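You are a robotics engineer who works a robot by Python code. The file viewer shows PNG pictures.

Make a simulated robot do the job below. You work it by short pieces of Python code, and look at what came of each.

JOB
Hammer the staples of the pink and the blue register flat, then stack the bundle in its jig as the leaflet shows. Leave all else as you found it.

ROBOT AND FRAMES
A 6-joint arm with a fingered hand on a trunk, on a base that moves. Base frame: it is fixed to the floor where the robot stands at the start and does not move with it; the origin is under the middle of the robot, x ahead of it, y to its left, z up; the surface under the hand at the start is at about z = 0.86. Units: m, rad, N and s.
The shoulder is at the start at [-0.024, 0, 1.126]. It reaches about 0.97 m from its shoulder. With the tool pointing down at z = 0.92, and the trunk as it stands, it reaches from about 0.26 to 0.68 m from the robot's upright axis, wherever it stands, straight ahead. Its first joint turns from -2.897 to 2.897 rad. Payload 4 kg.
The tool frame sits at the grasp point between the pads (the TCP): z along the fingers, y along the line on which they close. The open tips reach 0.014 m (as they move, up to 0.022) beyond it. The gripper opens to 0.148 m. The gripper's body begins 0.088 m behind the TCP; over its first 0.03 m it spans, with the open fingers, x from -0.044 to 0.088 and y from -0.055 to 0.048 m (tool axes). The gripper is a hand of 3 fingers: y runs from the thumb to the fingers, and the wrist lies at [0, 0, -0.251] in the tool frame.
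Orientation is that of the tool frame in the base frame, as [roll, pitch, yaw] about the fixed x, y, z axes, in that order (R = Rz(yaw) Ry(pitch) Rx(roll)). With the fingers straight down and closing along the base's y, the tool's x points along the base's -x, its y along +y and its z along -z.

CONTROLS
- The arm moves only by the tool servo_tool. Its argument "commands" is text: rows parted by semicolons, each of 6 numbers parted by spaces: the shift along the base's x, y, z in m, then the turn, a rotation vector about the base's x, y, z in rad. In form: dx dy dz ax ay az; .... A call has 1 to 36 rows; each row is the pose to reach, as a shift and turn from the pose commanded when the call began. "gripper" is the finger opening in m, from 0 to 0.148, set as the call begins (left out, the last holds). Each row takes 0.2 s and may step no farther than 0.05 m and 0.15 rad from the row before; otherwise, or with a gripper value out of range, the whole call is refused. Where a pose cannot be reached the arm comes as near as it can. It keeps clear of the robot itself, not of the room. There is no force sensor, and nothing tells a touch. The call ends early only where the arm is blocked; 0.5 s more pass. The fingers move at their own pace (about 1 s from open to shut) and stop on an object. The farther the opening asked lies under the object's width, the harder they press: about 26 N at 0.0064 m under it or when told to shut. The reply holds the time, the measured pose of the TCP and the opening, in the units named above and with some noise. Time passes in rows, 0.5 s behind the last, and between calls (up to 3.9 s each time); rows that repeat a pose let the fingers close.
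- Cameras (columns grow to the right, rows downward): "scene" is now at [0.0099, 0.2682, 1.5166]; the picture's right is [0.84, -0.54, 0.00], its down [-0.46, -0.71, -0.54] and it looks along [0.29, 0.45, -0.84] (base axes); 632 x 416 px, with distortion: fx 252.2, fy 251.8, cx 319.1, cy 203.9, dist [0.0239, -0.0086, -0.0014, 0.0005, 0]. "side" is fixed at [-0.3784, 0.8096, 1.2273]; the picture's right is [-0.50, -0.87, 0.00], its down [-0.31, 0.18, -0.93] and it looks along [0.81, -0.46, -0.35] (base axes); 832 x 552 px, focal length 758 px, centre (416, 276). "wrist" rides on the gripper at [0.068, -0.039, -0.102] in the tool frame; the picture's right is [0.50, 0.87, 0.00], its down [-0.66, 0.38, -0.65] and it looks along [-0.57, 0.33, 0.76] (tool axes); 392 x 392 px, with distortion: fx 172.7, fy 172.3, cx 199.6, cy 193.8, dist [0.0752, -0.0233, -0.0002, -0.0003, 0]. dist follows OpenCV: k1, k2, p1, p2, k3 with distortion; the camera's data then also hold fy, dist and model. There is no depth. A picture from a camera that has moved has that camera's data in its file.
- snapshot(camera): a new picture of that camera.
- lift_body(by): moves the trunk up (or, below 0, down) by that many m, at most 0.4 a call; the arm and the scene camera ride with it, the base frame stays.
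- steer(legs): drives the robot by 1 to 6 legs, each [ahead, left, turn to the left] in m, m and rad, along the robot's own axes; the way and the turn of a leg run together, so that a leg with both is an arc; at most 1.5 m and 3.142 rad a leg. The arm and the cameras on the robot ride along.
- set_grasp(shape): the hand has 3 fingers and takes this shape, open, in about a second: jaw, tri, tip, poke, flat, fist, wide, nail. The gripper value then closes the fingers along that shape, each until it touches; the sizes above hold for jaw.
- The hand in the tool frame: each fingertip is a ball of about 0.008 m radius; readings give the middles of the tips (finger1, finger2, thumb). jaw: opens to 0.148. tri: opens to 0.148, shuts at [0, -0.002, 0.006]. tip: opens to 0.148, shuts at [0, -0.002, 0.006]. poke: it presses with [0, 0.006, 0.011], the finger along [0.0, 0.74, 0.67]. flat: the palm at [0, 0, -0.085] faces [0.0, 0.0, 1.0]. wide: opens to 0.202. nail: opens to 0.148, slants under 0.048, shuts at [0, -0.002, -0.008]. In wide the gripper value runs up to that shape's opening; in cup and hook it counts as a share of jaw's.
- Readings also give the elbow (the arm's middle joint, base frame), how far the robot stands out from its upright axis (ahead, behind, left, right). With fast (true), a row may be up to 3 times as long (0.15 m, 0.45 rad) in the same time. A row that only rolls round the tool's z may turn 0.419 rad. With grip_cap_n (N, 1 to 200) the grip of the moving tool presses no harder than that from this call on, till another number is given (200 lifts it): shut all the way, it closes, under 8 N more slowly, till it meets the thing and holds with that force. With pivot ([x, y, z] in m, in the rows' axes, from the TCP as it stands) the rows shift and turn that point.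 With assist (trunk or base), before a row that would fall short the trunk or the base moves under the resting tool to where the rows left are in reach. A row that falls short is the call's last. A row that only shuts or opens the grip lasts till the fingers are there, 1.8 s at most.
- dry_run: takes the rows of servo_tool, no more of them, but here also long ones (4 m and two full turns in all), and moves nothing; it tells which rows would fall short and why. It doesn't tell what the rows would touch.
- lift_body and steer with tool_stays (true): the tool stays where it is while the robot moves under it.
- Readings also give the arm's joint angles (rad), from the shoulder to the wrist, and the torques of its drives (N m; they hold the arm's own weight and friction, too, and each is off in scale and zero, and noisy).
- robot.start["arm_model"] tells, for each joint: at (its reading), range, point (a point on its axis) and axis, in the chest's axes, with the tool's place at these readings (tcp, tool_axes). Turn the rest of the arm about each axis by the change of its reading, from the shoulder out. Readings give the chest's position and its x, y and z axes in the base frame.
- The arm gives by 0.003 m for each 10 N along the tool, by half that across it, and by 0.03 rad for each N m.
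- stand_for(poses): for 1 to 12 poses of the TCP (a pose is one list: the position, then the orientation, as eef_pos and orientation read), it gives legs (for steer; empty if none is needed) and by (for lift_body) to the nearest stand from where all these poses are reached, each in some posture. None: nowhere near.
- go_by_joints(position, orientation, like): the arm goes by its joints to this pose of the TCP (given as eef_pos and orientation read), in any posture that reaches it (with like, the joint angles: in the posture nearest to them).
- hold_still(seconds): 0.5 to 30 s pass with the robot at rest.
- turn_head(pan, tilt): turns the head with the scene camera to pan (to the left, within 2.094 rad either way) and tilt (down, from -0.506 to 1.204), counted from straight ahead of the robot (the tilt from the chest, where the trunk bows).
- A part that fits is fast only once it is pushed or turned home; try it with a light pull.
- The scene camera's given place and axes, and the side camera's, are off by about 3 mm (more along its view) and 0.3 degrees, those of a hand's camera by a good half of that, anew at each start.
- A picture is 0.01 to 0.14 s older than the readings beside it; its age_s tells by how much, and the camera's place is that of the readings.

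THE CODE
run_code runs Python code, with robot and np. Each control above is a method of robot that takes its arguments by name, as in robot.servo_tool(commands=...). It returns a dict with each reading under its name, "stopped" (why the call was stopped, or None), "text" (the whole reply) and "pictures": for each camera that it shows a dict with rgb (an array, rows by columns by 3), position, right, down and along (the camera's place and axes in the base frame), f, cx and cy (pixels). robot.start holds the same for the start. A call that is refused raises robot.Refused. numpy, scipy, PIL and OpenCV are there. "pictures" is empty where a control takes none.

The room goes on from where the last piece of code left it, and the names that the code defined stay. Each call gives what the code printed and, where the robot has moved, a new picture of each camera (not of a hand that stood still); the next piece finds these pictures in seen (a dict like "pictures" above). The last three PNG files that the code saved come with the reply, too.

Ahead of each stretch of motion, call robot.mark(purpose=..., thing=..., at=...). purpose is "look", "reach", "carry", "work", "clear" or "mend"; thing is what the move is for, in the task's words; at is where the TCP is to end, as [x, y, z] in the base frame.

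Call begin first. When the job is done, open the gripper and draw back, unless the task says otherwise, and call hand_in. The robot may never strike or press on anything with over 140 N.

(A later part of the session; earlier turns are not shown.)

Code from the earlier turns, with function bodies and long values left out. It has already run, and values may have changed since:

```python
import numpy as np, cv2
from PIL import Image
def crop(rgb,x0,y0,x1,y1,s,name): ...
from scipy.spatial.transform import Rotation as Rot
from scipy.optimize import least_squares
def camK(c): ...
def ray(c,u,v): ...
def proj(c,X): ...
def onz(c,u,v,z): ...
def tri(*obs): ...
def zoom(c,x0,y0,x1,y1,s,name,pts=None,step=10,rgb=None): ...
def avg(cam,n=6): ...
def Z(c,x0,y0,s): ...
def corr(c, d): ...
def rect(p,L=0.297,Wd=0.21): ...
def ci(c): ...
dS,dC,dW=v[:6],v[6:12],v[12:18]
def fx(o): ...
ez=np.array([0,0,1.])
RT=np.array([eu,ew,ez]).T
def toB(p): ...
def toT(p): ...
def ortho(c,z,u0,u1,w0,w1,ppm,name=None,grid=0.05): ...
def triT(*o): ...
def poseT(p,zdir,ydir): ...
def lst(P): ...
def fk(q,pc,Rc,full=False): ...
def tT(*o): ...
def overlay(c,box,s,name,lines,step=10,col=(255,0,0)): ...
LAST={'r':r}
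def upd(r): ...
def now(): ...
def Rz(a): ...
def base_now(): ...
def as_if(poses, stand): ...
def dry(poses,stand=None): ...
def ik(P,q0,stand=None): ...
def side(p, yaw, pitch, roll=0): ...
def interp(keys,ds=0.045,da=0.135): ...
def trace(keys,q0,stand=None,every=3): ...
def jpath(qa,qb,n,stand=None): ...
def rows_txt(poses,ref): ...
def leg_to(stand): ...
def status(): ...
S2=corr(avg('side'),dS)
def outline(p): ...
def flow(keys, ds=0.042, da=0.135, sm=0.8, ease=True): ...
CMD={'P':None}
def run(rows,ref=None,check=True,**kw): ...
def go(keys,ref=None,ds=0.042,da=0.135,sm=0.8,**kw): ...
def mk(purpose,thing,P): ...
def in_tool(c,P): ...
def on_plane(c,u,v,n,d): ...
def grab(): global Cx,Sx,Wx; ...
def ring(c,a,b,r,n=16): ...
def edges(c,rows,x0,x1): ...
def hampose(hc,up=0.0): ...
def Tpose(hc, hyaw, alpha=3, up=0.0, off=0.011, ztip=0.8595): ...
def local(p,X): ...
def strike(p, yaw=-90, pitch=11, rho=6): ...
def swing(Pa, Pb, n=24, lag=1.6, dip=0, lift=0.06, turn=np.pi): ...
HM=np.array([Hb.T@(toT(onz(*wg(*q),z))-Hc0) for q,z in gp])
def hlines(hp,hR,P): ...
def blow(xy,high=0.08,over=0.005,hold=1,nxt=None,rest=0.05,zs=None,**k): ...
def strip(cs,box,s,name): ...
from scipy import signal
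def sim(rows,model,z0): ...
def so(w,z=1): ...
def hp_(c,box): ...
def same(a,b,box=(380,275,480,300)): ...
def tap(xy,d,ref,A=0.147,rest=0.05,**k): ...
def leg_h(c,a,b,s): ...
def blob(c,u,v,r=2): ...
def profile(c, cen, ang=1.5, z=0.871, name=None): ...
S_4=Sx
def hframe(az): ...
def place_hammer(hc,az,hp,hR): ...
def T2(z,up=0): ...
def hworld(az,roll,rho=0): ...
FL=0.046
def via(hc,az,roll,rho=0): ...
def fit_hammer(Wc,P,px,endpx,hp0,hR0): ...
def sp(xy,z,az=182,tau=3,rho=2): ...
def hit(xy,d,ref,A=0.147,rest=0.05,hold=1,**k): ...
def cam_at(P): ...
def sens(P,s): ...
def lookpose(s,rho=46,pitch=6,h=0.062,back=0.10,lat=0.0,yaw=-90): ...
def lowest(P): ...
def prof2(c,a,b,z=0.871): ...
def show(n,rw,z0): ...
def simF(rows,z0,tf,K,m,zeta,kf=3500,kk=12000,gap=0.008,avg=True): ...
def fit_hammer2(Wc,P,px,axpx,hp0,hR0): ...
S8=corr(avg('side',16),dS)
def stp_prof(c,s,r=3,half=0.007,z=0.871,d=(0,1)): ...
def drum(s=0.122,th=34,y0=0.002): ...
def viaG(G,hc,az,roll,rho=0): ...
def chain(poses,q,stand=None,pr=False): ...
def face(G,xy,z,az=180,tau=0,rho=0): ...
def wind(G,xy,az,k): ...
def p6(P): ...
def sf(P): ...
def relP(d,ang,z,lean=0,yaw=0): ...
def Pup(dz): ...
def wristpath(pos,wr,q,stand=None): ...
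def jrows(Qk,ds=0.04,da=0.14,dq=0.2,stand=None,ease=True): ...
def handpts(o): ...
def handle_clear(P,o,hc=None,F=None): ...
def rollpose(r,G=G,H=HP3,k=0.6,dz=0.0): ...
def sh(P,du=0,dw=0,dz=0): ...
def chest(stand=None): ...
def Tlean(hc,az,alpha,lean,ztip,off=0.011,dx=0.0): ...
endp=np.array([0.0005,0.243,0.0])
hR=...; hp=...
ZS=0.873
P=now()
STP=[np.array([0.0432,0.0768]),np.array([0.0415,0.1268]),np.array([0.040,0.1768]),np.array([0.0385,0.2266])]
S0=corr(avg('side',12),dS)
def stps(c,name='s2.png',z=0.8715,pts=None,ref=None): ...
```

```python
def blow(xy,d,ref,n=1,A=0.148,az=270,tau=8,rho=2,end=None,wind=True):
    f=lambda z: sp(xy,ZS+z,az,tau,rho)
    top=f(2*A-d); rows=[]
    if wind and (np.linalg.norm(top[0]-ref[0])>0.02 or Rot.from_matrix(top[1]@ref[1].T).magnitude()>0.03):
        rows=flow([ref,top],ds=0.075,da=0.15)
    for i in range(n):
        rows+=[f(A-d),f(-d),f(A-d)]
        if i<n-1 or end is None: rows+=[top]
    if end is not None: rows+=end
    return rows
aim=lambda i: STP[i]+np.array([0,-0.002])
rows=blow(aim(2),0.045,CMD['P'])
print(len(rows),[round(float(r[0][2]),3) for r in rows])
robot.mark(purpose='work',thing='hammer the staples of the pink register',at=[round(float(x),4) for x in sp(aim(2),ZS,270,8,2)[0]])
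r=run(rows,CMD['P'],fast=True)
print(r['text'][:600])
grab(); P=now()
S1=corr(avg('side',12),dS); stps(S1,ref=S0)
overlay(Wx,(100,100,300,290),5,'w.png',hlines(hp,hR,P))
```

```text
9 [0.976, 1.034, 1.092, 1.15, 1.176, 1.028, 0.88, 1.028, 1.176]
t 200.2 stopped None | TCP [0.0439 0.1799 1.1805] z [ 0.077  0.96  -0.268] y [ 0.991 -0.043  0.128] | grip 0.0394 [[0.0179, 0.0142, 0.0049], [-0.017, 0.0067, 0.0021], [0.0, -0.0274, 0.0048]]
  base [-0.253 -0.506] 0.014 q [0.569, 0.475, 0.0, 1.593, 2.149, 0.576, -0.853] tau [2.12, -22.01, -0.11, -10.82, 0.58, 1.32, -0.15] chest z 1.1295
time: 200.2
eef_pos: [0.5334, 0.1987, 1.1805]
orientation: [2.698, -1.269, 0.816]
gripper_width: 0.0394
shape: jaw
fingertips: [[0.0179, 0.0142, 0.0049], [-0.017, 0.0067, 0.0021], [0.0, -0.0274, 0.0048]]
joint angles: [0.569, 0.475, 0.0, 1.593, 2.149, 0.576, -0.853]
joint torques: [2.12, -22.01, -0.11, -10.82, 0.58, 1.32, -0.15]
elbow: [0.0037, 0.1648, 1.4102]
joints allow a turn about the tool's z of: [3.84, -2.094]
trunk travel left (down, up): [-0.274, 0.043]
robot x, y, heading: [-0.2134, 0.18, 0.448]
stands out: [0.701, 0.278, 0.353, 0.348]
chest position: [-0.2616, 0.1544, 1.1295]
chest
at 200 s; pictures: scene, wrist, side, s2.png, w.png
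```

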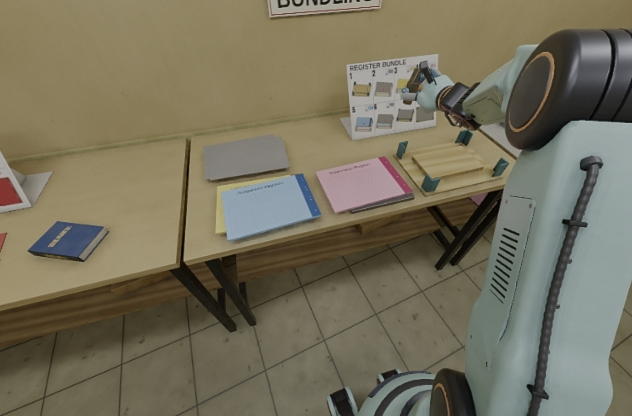

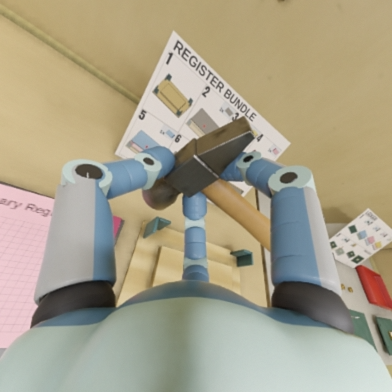

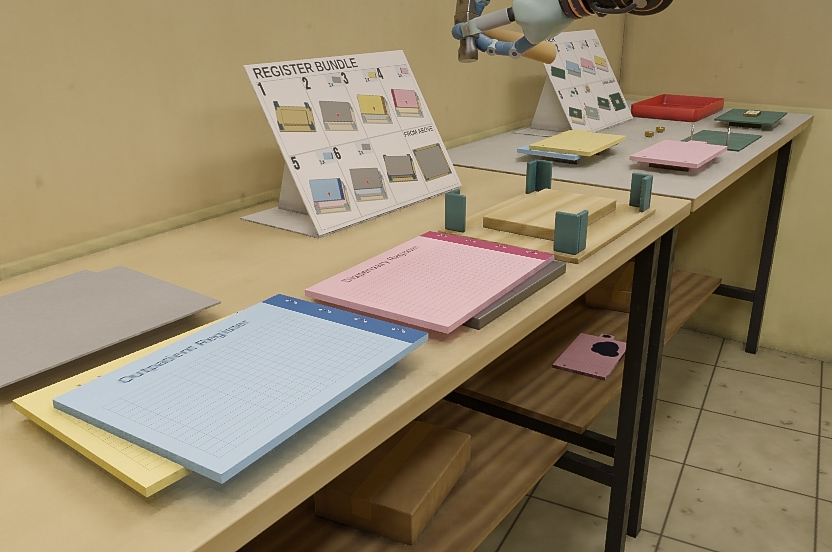

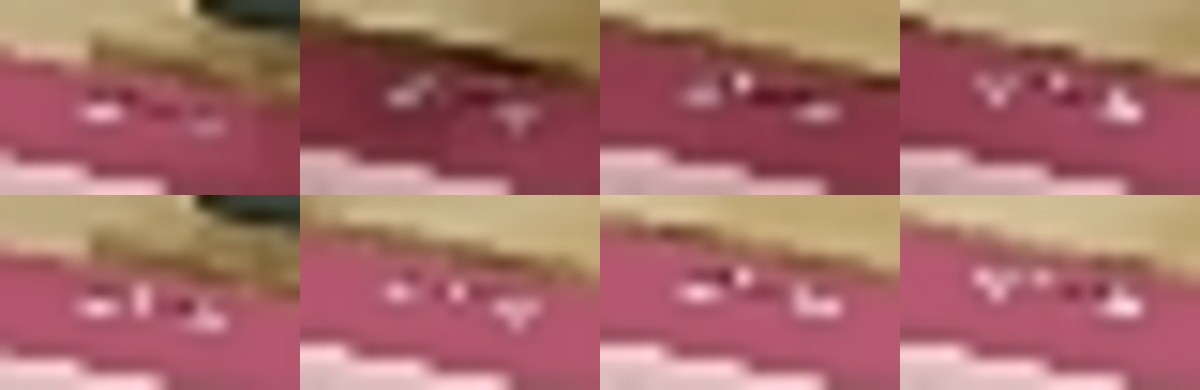

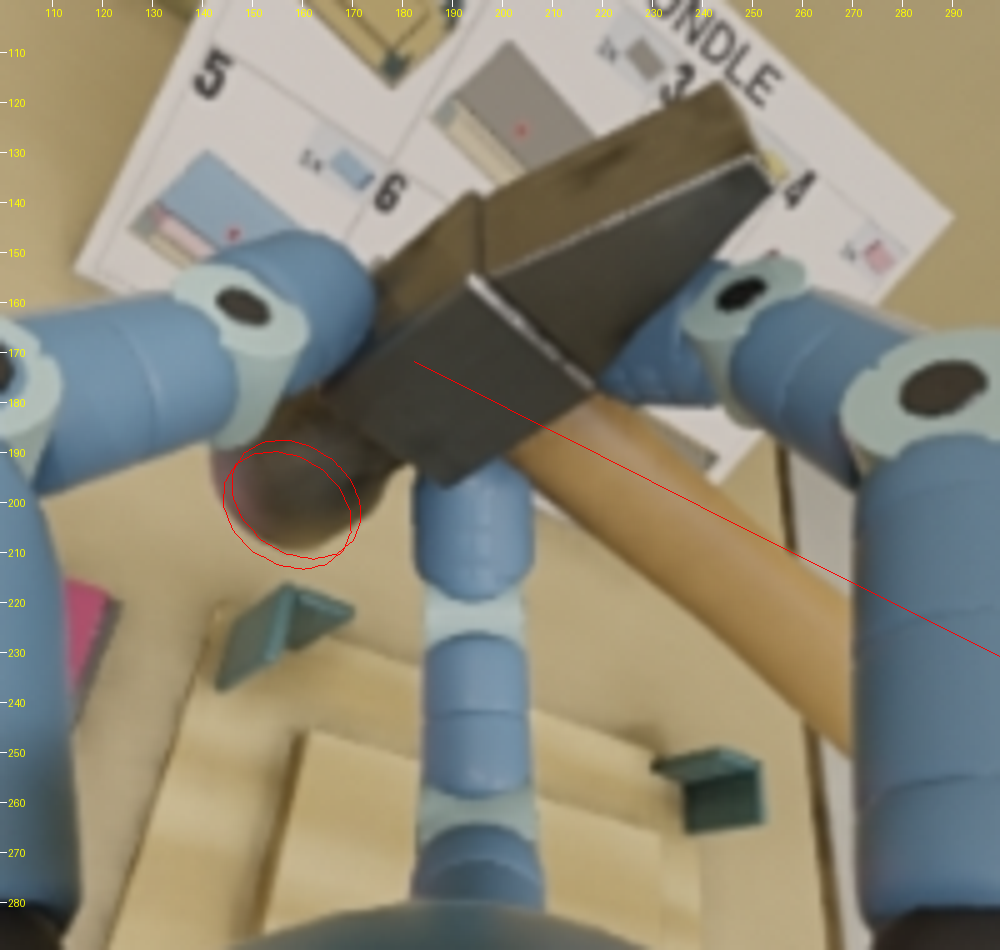

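```python
print(HM,endp)
overlay(Sx,(440,0,600,110),7,'s.png',hlines(hp,hR,P))
zoom(Wx,130,100,330,310,6,'w.png')
zoom(Cx,380,40,480,130,10,'c.png')
```

```text
[[-0.01617994 -0.01108434  0.0105    ]
 [-0.01591073  0.01296058  0.0105    ]
 [ 0.0153874   0.01359422  0.0105    ]
 [ 0.01527878 -0.01205598  0.0105    ]
 [-0.04906604 -0.00158276  0.0105    ]
 [-0.04920127  0.00349036  0.0105    ]
 [-0.04855444 -0.00127351 -0.0105    ]
 [-0.01504132 -0.01167687 -0.0105    ]] [0.0005 0.243  0.    ]
at 200 s; pictures: s.png, w.png, c.png
```

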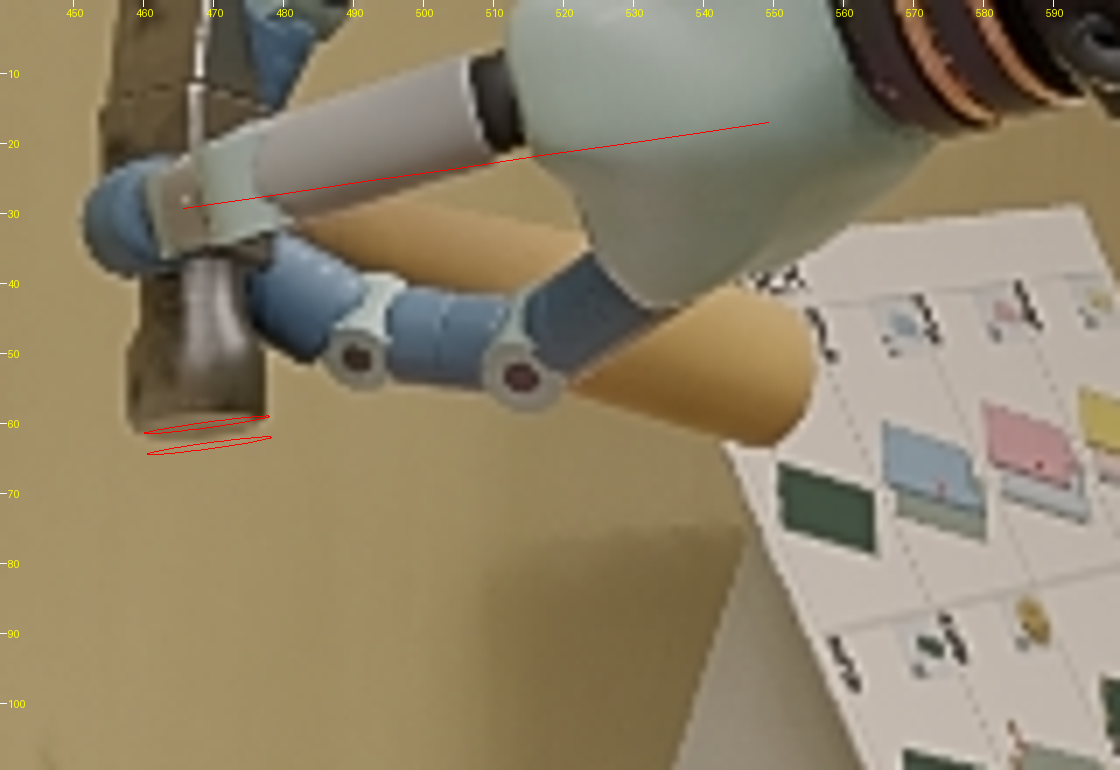

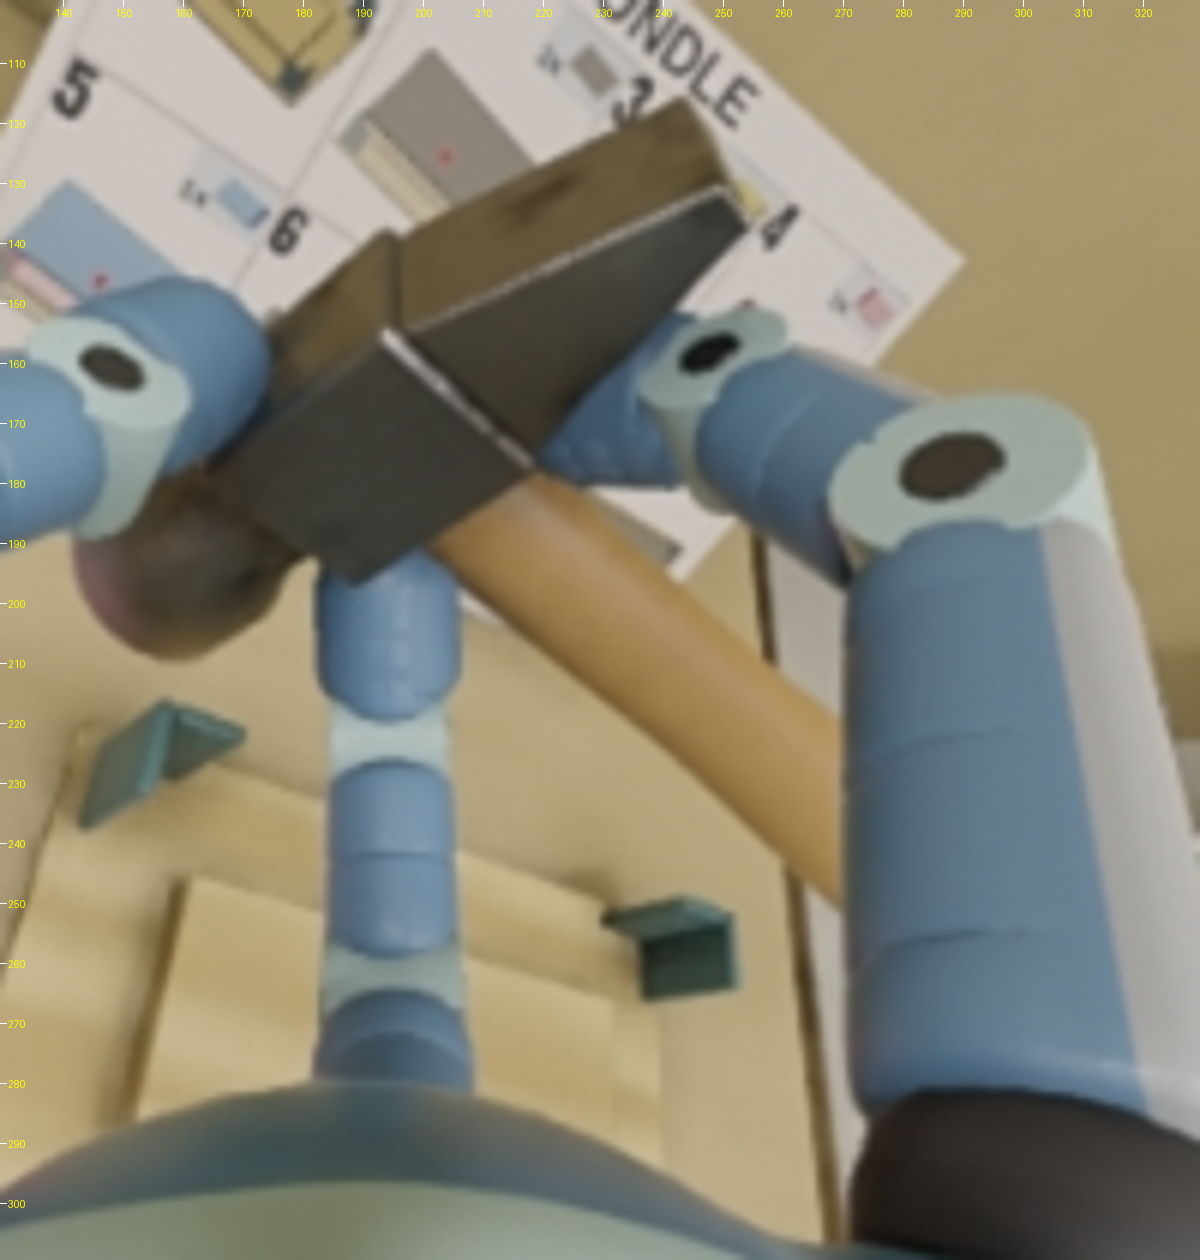

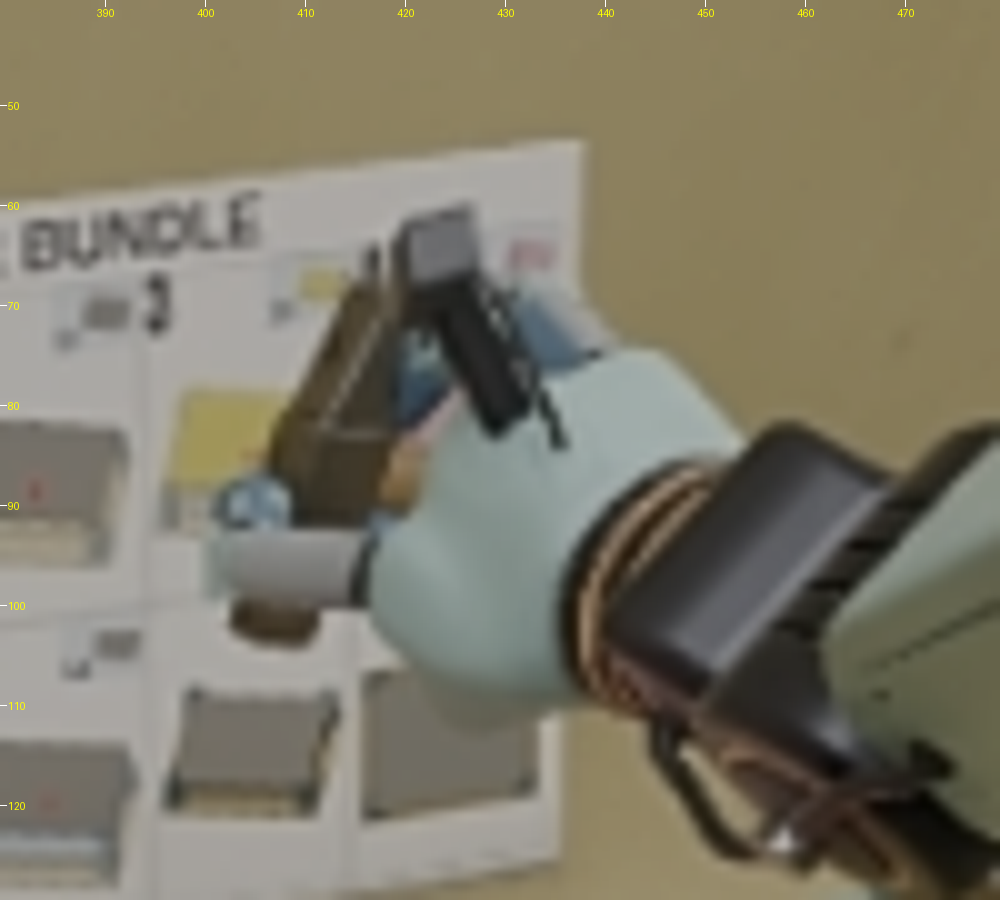

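```python
def fit_h2(Wc,P,px,extra,hp0,hR0):
    c=in_tool(Wc,P); px=np.array(px,float)
    def f(x):
        R_=Rot.from_rotvec(x[3:]).as_matrix()@hR0; p_=hp0+x[:3]
        o=[(proj(c,HM@R_.T+p_)-px).ravel(),x[:3]/0.003]
        for cc,m,q in extra: o.append(0.5*(proj(cc,P[0]+P[1]@(R_@np.array(m)+p_))[0]-np.array(q)))
        return np.concatenate(o)
    o=least_squares(f,np.zeros(6)); x=o.x
    return hp0+x[:3],Rot.from_rotvec(x[3:]).as_matrix()@hR0,o.fun.round(1)
hp_old,hR_old=hp.copy(),hR.copy()
P=now()
hp1,hR1,res=fit_h2(Wx,P,[(194.2,155),(219.2,177.5),(189.5,197.5),(164.2,177.5),(250,130.8),(254.7,137.5),(244.2,116.2),(194.7,138.3)],[(Sx,endp,(548,53))],hp,hR)
print(hp1.round(4),hR1.round(3),res, np.degrees(Rot.from_matrix(hR.T@hR1).as_rotvec()).round(1))
overlay(Sx,(440,0,600,110),7,'s.png',hlines(hp1,hR1,P))
overlay(Wx,(100,100,300,290),5,'w.png',hlines(hp1,hR1,P))
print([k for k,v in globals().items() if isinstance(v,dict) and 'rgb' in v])
print(robot.hold_still.__doc__)
```

```text
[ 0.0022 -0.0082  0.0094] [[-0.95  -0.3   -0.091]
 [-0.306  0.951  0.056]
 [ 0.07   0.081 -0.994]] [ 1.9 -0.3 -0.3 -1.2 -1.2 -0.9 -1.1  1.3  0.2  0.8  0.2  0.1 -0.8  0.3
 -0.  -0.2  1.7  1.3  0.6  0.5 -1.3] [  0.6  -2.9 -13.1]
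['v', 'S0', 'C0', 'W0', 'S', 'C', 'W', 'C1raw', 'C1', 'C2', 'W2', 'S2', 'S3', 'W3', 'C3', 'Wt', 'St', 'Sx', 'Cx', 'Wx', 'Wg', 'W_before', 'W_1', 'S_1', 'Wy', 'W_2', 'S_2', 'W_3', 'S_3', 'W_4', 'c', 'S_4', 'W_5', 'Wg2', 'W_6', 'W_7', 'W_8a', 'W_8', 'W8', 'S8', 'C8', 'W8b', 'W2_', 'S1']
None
at 200 s; pictures: s.png, w.png
```

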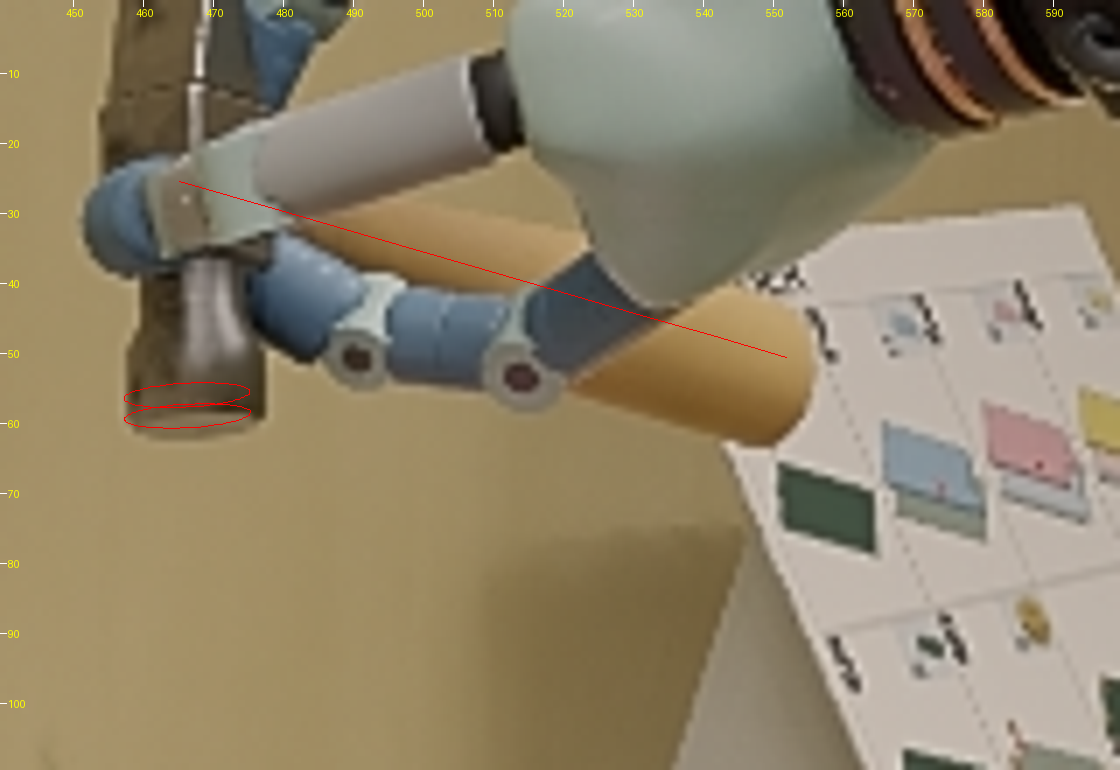

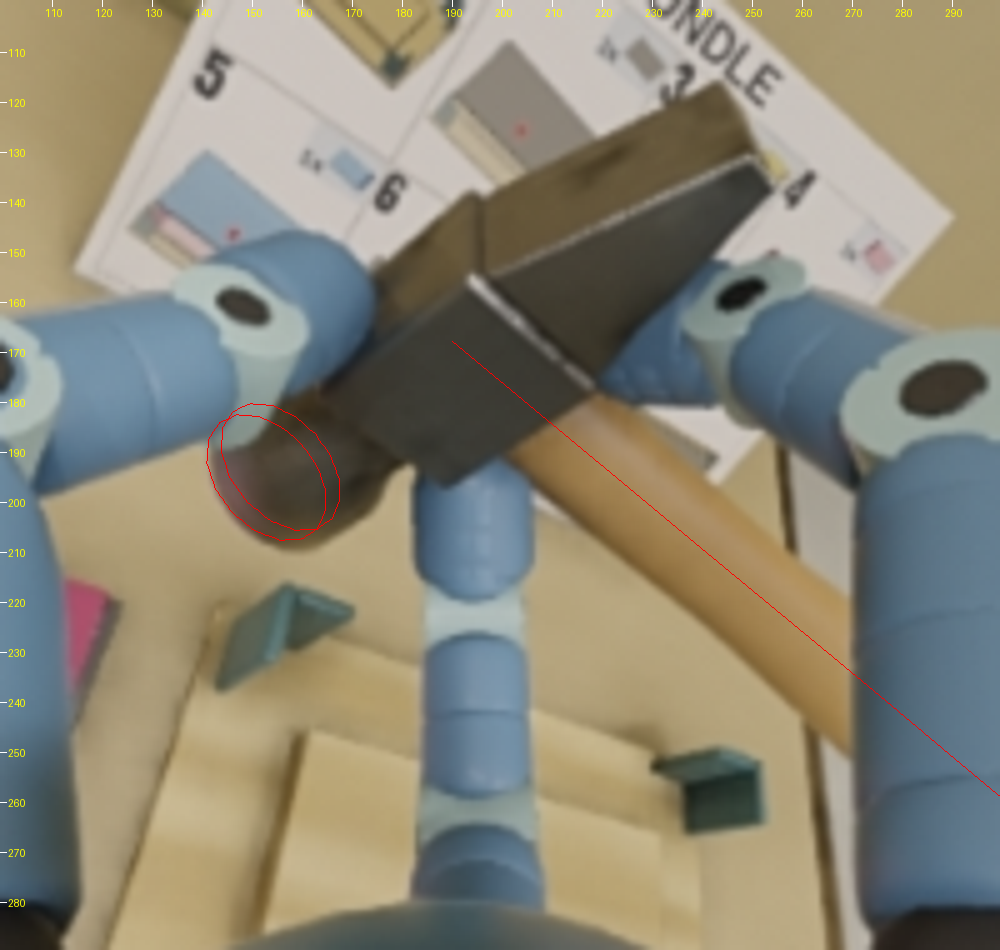

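```python
r=robot.snapshot(camera='side'); print({k:v for k,v in r.items() if k not in('pictures','text')})
ims=[]
for cc in (S2,S_4,S8,S1):
    ims.append(np.array(Image.fromarray(cc['rgb'][225:262,425:545]).resize((1200,370),Image.BICUBIC)))
Image.fromarray(np.concatenate(ims,0)).save('s2.png')
```

```text
{'stopped': None, 'taken': ''}
at 200 s; pictures: s2.png
```

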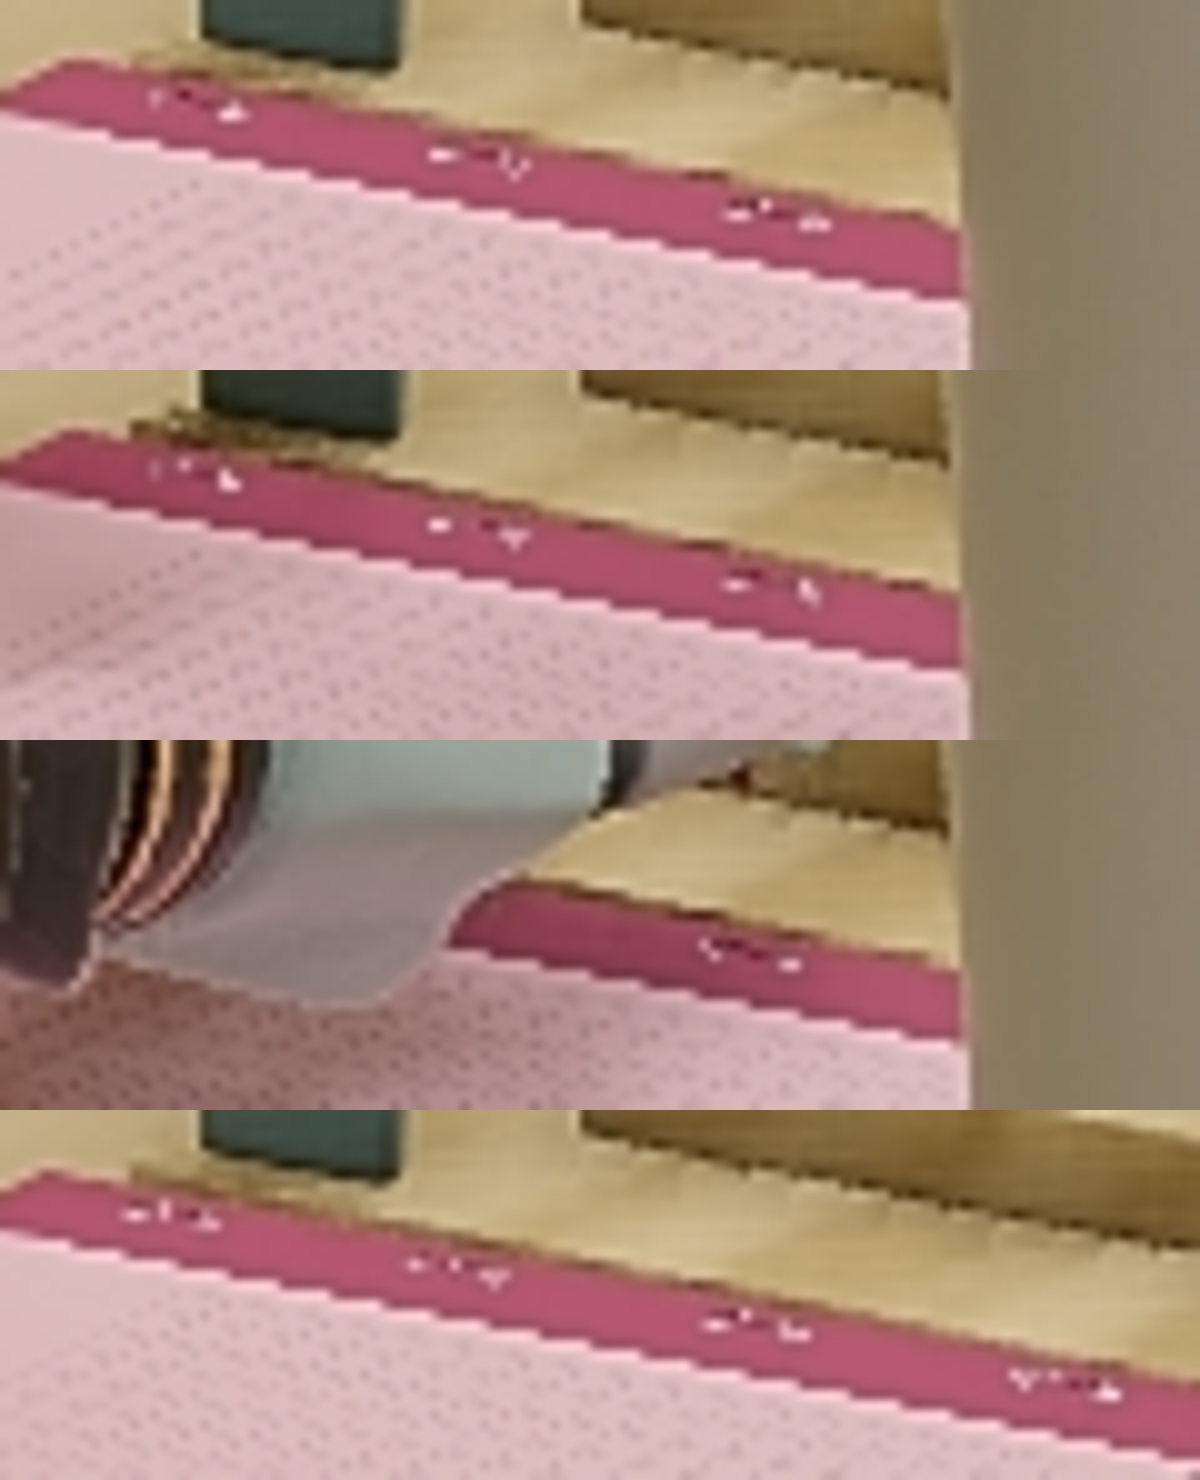

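```python
hp,hR=hp1,hR1
cT=in_tool(Wx,now())
from matplotlib.path import Path as MP
```

```text
Traceback (most recent call last):
  File "code138", line 3, in <module>
    from matplotlib.path import Path as MP
ModuleNotFoundError: No module named 'matplotlib'
at 200 s; pictures: none, as the robot has not moved
```

```python
mask=np.zeros((392,392),np.uint8)
for poly in [[(0,345),(28,322),(38,285),(60,160),(135,148),(170,140),(195,135),(248,112),(260,148),(315,165),(345,290),(365,330),(392,355),(392,392),(0,392)]]:
    cv2.fillPoly(mask,[np.array(poly,np.int32)],1)
cv2.fillPoly(mask,[np.array([(112,205),(138,198),(150,214),(178,212),(178,280),(120,295)],np.int32)],0)
maskd=cv2.distanceTransform(1-mask,cv2.DIST_L2,3)
def hand_spheres(tips=None):
    tips=np.array(LAST['r']['fingertips']) if tips is None else np.array(tips)
    S=[]
    bases=[np.array([0.032,0.0185,-0.09]),np.array([-0.032,0.0185,-0.09]),np.array([0,-0.037,-0.09])]
    kns=[np.array([0.046,0.0265,-0.035]),np.array([-0.044,0.0255,-0.035]),np.array([0,-0.058,-0.039])]
    for t,k,b in zip(tips,kns,bases):
        for a in np.linspace(0,1,4): S.append(np.r_[t+(k-t)*a,0.0105]); S.append(np.r_[b+(k-b)*a,0.012])
    for z in (-0.1,-0.125,-0.15,-0.18,-0.21,-0.25):
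        for a in np.arange(12)*np.pi/6: S.append([0.04*np.cos(a),0.04*np.sin(a),z,0.01 if z>-0.2 else 0.025])
    S.append([0.072,-0.042,-0.108,0.02]); S.append([0.06,-0.035,-0.125,0.016])
    return np.array(S)
def hammer_spheres():
    S=[np.r_[hp+t*hR[:,1],0.015] for t in np.linspace(0.02,0.235,12)]
    S+=[np.r_[hp+t*hR[:,0],0.012] for t in (-0.04,-0.02,0,0.02)]
    return np.array(S)
BOX={'table':(-0.72,0.565,0,0.66,0.848),'plate':(-0.18,0.058,0.028,0.253,0.862),'pink':(-0.246,0.058,0.04,0.258,0.871),'jigbase':(0.10,0.435,0.028,0.273,0.854),'plat':(0.153,0.381,0.08,0.22,0.874),
 'pNLa':(0.104,0.1145,0.031,0.076,0.918),'pNLb':(0.104,0.15,0.031,0.041,0.918),'pFLa':(0.104,0.1145,0.225,0.27,0.918),'pFLb':(0.104,0.15,0.26,0.27,0.918),
 'pNRa':(0.4205,0.431,0.031,0.076,0.918),'pNRb':(0.385,0.431,0.031,0.041,0.918),'pFRa':(0.4205,0.431,0.225,0.27,0.918),'pFRb':(0.385,0.431,0.26,0.27,0.918),
 'leaf':(-0.02,0.42,0.425,0.6,1.13),'blue':(-0.62,-0.29,0.01,0.26,0.8846)}
def clear(P,S,boxes=None):
    boxes=BOX if boxes is None else boxes
    X=np.array([toT(P[0]+P[1]@s[:3]) for s in S]); o=[]
    for k,(a,b,c,d,z) in boxes.items():
        dx=np.maximum(np.maximum(a-X[:,0],X[:,0]-b),0); dy=np.maximum(np.maximum(c-X[:,1],X[:,1]-d),0); dz=X[:,2]-z
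        dd=np.where((dx==0)&(dy==0),dz,np.sqrt(dx**2+dy**2+np.maximum(dz,0)**2))-S[:,3]
        o.append((round(float(dd.min()),4),k,int(dd.argmin())))
    return sorted(o)[:2]
HS=np.r_[hand_spheres(),hammer_spheres()]
def viewq(P,s):
    X=toB(np.array([[s[0],s[1]-0.007,0.871],[s[0],s[1]+0.007,0.871],[s[0],s[1],0.871],[s[0],s[1],0.874]]))
    Y=(X-P[0])@P[1]
    if ((Y-cT['position'])@cT['along']).min()<0.03: return None
    uv=proj(cT,Y)
    if uv.min()<12 or uv.max()>380: return None
    if min(maskd[int(v),int(u)] for u,v in uv)<8: return None
    d=uv[1]-uv[0]; n=np.array([-d[1],d[0]])/np.linalg.norm(d)
    return abs((uv[3]-uv[2])@n),np.linalg.norm(d),uv[2]
def lp(x):
    u,w,z,yaw,pitch,psi=x
    return side([u,w,z],yaw,pitch,roll=-90-psi) if (side([0,0,0],yaw,pitch,roll=-90)[1][:,0]@ez)>0 else side([u,w,z],yaw,pitch,roll=90+psi)
print((RT.T@lp([0,0,0,0,15,20])[1]).round(2))
rs=np.random.default_rng(0)
for psis in [(20,30),(40,50),(60,70),(80,95)]:
    best=(0,)
    x0=np.array([0.05,0.2,0.95,-10,15,np.mean(psis)])
    for it in range(2500):
        x=x0+rs.normal(size=6)*np.array([0.05,0.05,0.02,15,8,6])*(1 if it<1200 else 0.15)
        x[5]=np.clip(x[5],*psis); x[3]=np.clip(x[3],-40,5); x[4]=np.clip(x[4],5,30)
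        P=lp(x); q=viewq(P,STP[2])
        if q is None or q[0]<=best[0] or q[1]<12: continue
        cl=clear(P,HS)
        if cl[0][0]<0.012: continue
        best=(q[0],q[1],q[2],x,cl); 
        if it>300: x0=x
    print(psis,np.round(best[0],1),np.round(best[1],1),best[2].round(),best[3].round(3),best[4],viewq(lp(best[3]),STP[1]),viewq(lp(best[3]),STP[3]))
```

```text
[[-0.34  0.94 -0.  ]
 [ 0.24  0.09  0.97]
 [ 0.91  0.33 -0.26]]
(20, 30) 3.3 21.3 [125. 241.] [  0.069   0.205   0.921 -40.      7.216  30.   ] [(0.012, 'pink', 79), (0.0121, 'pFLa', 98)] None None
(40, 50) 6.0 33.3 [ 18. 193.] [  0.103   0.19    0.936 -40.      5.     50.   ] [(0.0121, 'pink', 23), (0.0143, 'pFLa', 16)] None (np.float64(5.44441943683672), np.float64(28.132087389421685), array([25.41007863, 83.92733157]))
(60, 70) 6.1 24.0 [37. 60.] [  0.093   0.161   0.955 -23.693   5.     70.   ] [(0.0209, 'pink', 23), (0.0225, 'pNLa', 31)] None None
(80, 95) 16.0 50.6 [46. 27.] [  0.104   0.192   0.942 -34.683   5.     95.   ] [(0.012, 'pink', 96), (0.0151, 'pFLa', 111)] None None
at 200 s; pictures: none, as the robot has not moved
```

```python
qn=np.array(LAST['r']['joint angles'])
def search_look(ss,x0,psis,yaws=(-40,5),n=3000,mincl=0.014,seed=0,stand=None):
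    rs=np.random.default_rng(seed); best=(0,); x0=np.array(x0,float)
    for it in range(n):
        x=x0+rs.normal(size=6)*np.array([0.04,0.04,0.015,12,6,6])*(1 if it<n/2 else 0.15)
        x[5]=np.clip(x[5],*psis); x[3]=np.clip(x[3],*yaws); x[4]=np.clip(x[4],5,30)
        P=lp(x); qs=[viewq(P,s) for s in ss]
        if any(q is None for q in qs): continue
        sc=min(q[0] for q in qs)
        if sc<=best[0] or min(q[1] for q in qs)<12: continue
        cl=clear(P,HS)
        if cl[0][0]<mincl: continue
        q,e=ik(P,qn,stand)
        if e>2e-3 or abs(q[6])>2.9 or q[5]<0.25: continue
        best=(sc,qs,x,cl,q.round(2))
        if it>200: x0=x
    return best
for ss in ([STP[2]],[STP[2],STP[1]],[STP[2],STP[3]]):
    b=search_look(ss,[0.1,0.18,0.95,-30,8,80],(60,95)); print(b)
```

```text
(np.float64(8.330090800538336), [(np.float64(8.330090800538336), np.float64(35.49576731768129), array([31.64620592, 79.04210816]))], array([ 6.73123490e-02,  2.12531965e-01,  9.50631486e-01, -5.50527677e+00,
        5.25140955e+00,  9.38108723e+01]), [(0.0143, 'pFLa', 113), (0.0151, 'pink', 23)], array([ 0.54,  1.03,  0.  ,  1.42,  2.63,  1.  , -2.88]))
(np.float64(5.332799385129304), [(np.float64(5.332799385129304), np.float64(17.83730222926018), array([126.48105053,  15.95681545])), (np.float64(7.813700300836101), np.float64(39.98762704733392), array([36.05851429, 48.299796  ]))], array([  0.09784345,   0.15624955,   0.94031517, -18.24402388,
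        14.00756959,  85.49970881]), [(0.0155, 'pNLa', 31), (0.0166, 'pNLb', 31)], array([ 0.54,  0.9 ,  0.  ,  1.65,  2.86,  0.88, -2.86]))
(np.float64(5.9321959509233375), [(np.float64(8.594995095445146), np.float64(33.08051685682523), array([38.72551122, 62.20779771])), (np.float64(5.9321959509233375), np.float64(15.015543417056783), array([110.96901231,  26.88217763]))], array([ 8.41234349e-02,  1.98392004e-01,  9.49026429e-01, -1.50691967e+01,
        5.53282111e+00,  8.72290068e+01]), [(0.0145, 'pFLa', 113), (0.0149, 'pink', 23)], array([ 0.51,  1.  ,  0.  ,  1.5 ,  2.86,  0.99, -2.89]))
at 200 s; pictures: none, as the robot has not moved
```

```python
xl=[0.080,0.200,0.950,-12,6,87]
PL=lp(xl); print(viewq(PL,STP[2]),viewq(PL,STP[3]),clear(PL,HS),ik(PL,qn))
def flow2(keys,ds=0.045,da=0.135,dr=0.36):
    return flow(keys,ds,da)
rows=flow([CMD['P'],sh(PL,0,0,0.04),PL],ds=0.045,da=0.14)
print(len(rows),min(clear(p,HS)[0] for p in rows))
mk('look','staple of the pink register',PL)
r=run(rows,CMD['P'])
grab(); W_a=corr(avg('wrist',8),dW)
Image.fromarray(W_a['rgb']).resize((1176,1176),Image.BICUBIC).save('w.png')
Image.fromarray(np.concatenate([stp_prof(W_a,STP[2],4),stp_prof(W_a,STP[3],3)],0)).save('p.png')
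```

```text
(np.float64(7.765546411117311), np.float64(31.788175228532573), array([39.38862709, 68.96871391])) (np.float64(5.307160019470001), np.float64(14.175569879758996), array([109.80621175,  39.21102445])) [(0.0138, 'pFLa', 113), (0.0153, 'pink', 23)] (array([ 0.52065399,  1.00156965,  0.        ,  1.4945519 ,  2.7810151 ,
        0.98362026, -2.84568856]), np.float64(2.699219680195179e-06))
12 (0.0138, 'pFLa', 113)
t 203.8 stopped None | TCP [0.0781 0.2025 0.9488] z [ 0.204  0.974 -0.104] y [0.072 0.091 0.993] | grip 0.0387 [[0.021, 0.0112, 0.0046], [-0.0098, 0.0101, 0.0003], [0.0001, -0.0279, 0.0056]]
  base [-0.253 -0.506] 0.014 q [0.52, 1.005, 0.0, 1.484, 2.779, 0.979, -2.843] tau [2.13, -26.48, -0.35, -8.58, 0.44, 2.07, 0.1] chest z 1.1295
[0.0383 0.177  0.871 ] 0.015
[0.0367 0.2234 0.871 ] 0.0075
at 204 s; pictures: scene, wrist, side, w.png, p.png
```

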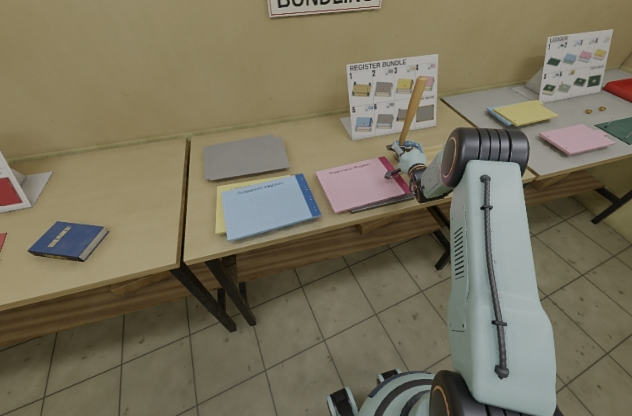

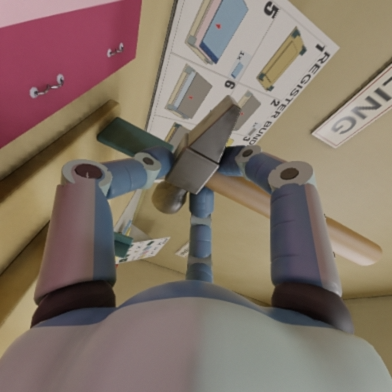

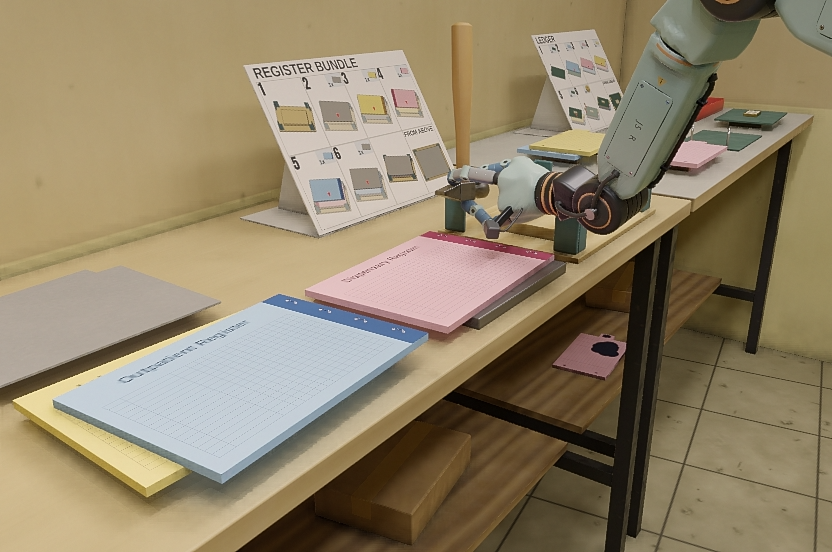

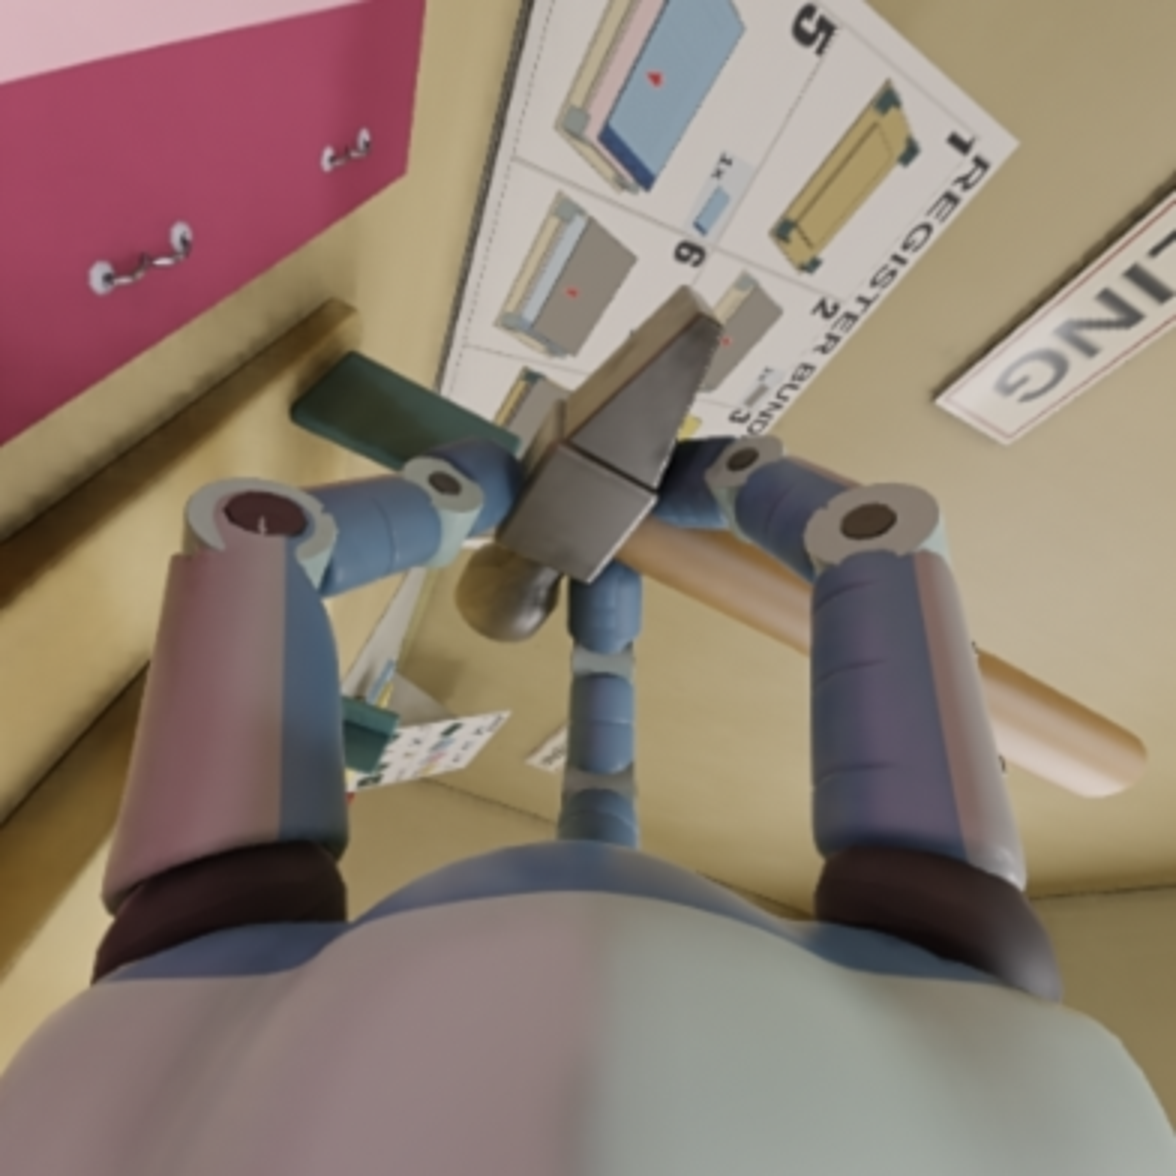

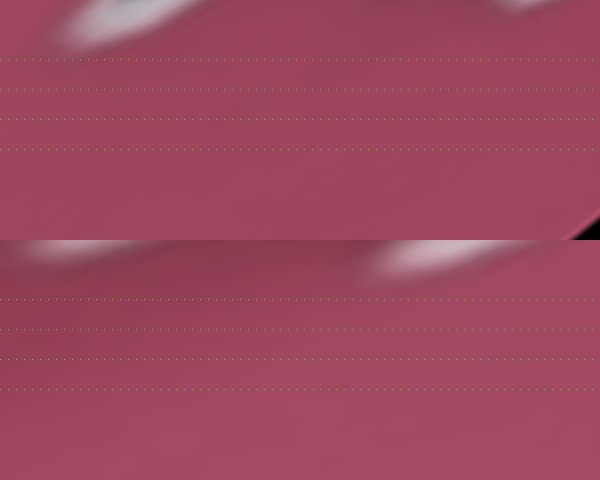

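```python
def prof_px(c,a,b,r=3,z=0.871):
    for _ in range(3): a=blob(c,*a,r); b=blob(c,*b,r)
    return prof2(c,a,b,z)
Image.fromarray(np.concatenate([prof2(W_a,(60.3,79.5),(33.7,92.5)),prof2(W_a,(121.2,47.5),(109.5,53))],0)).resize((1200,960)).save('p.png')
zoom(W_a,20,30,135,110,10,'w.png')
print(W_a['position'],toT(W_a['position']), dW)
S_a=corr(avg('side',8),dS); stps(S_a,ref=S1)
```

```text
[0.0444 0.1818 0.871 ] 0.0141
[0.0427 0.2358 0.871 ] 0.0139
[0.45196749 0.22077065 0.92541362] [-0.01038709  0.11528818  0.92541362] [ 6.92661759e-04  1.21167804e-04  1.15276804e-03 -8.47946554e-05
  1.12736873e-03 -1.50677559e-03]
at 204 s; pictures: p.png, w.png, s2.png
```

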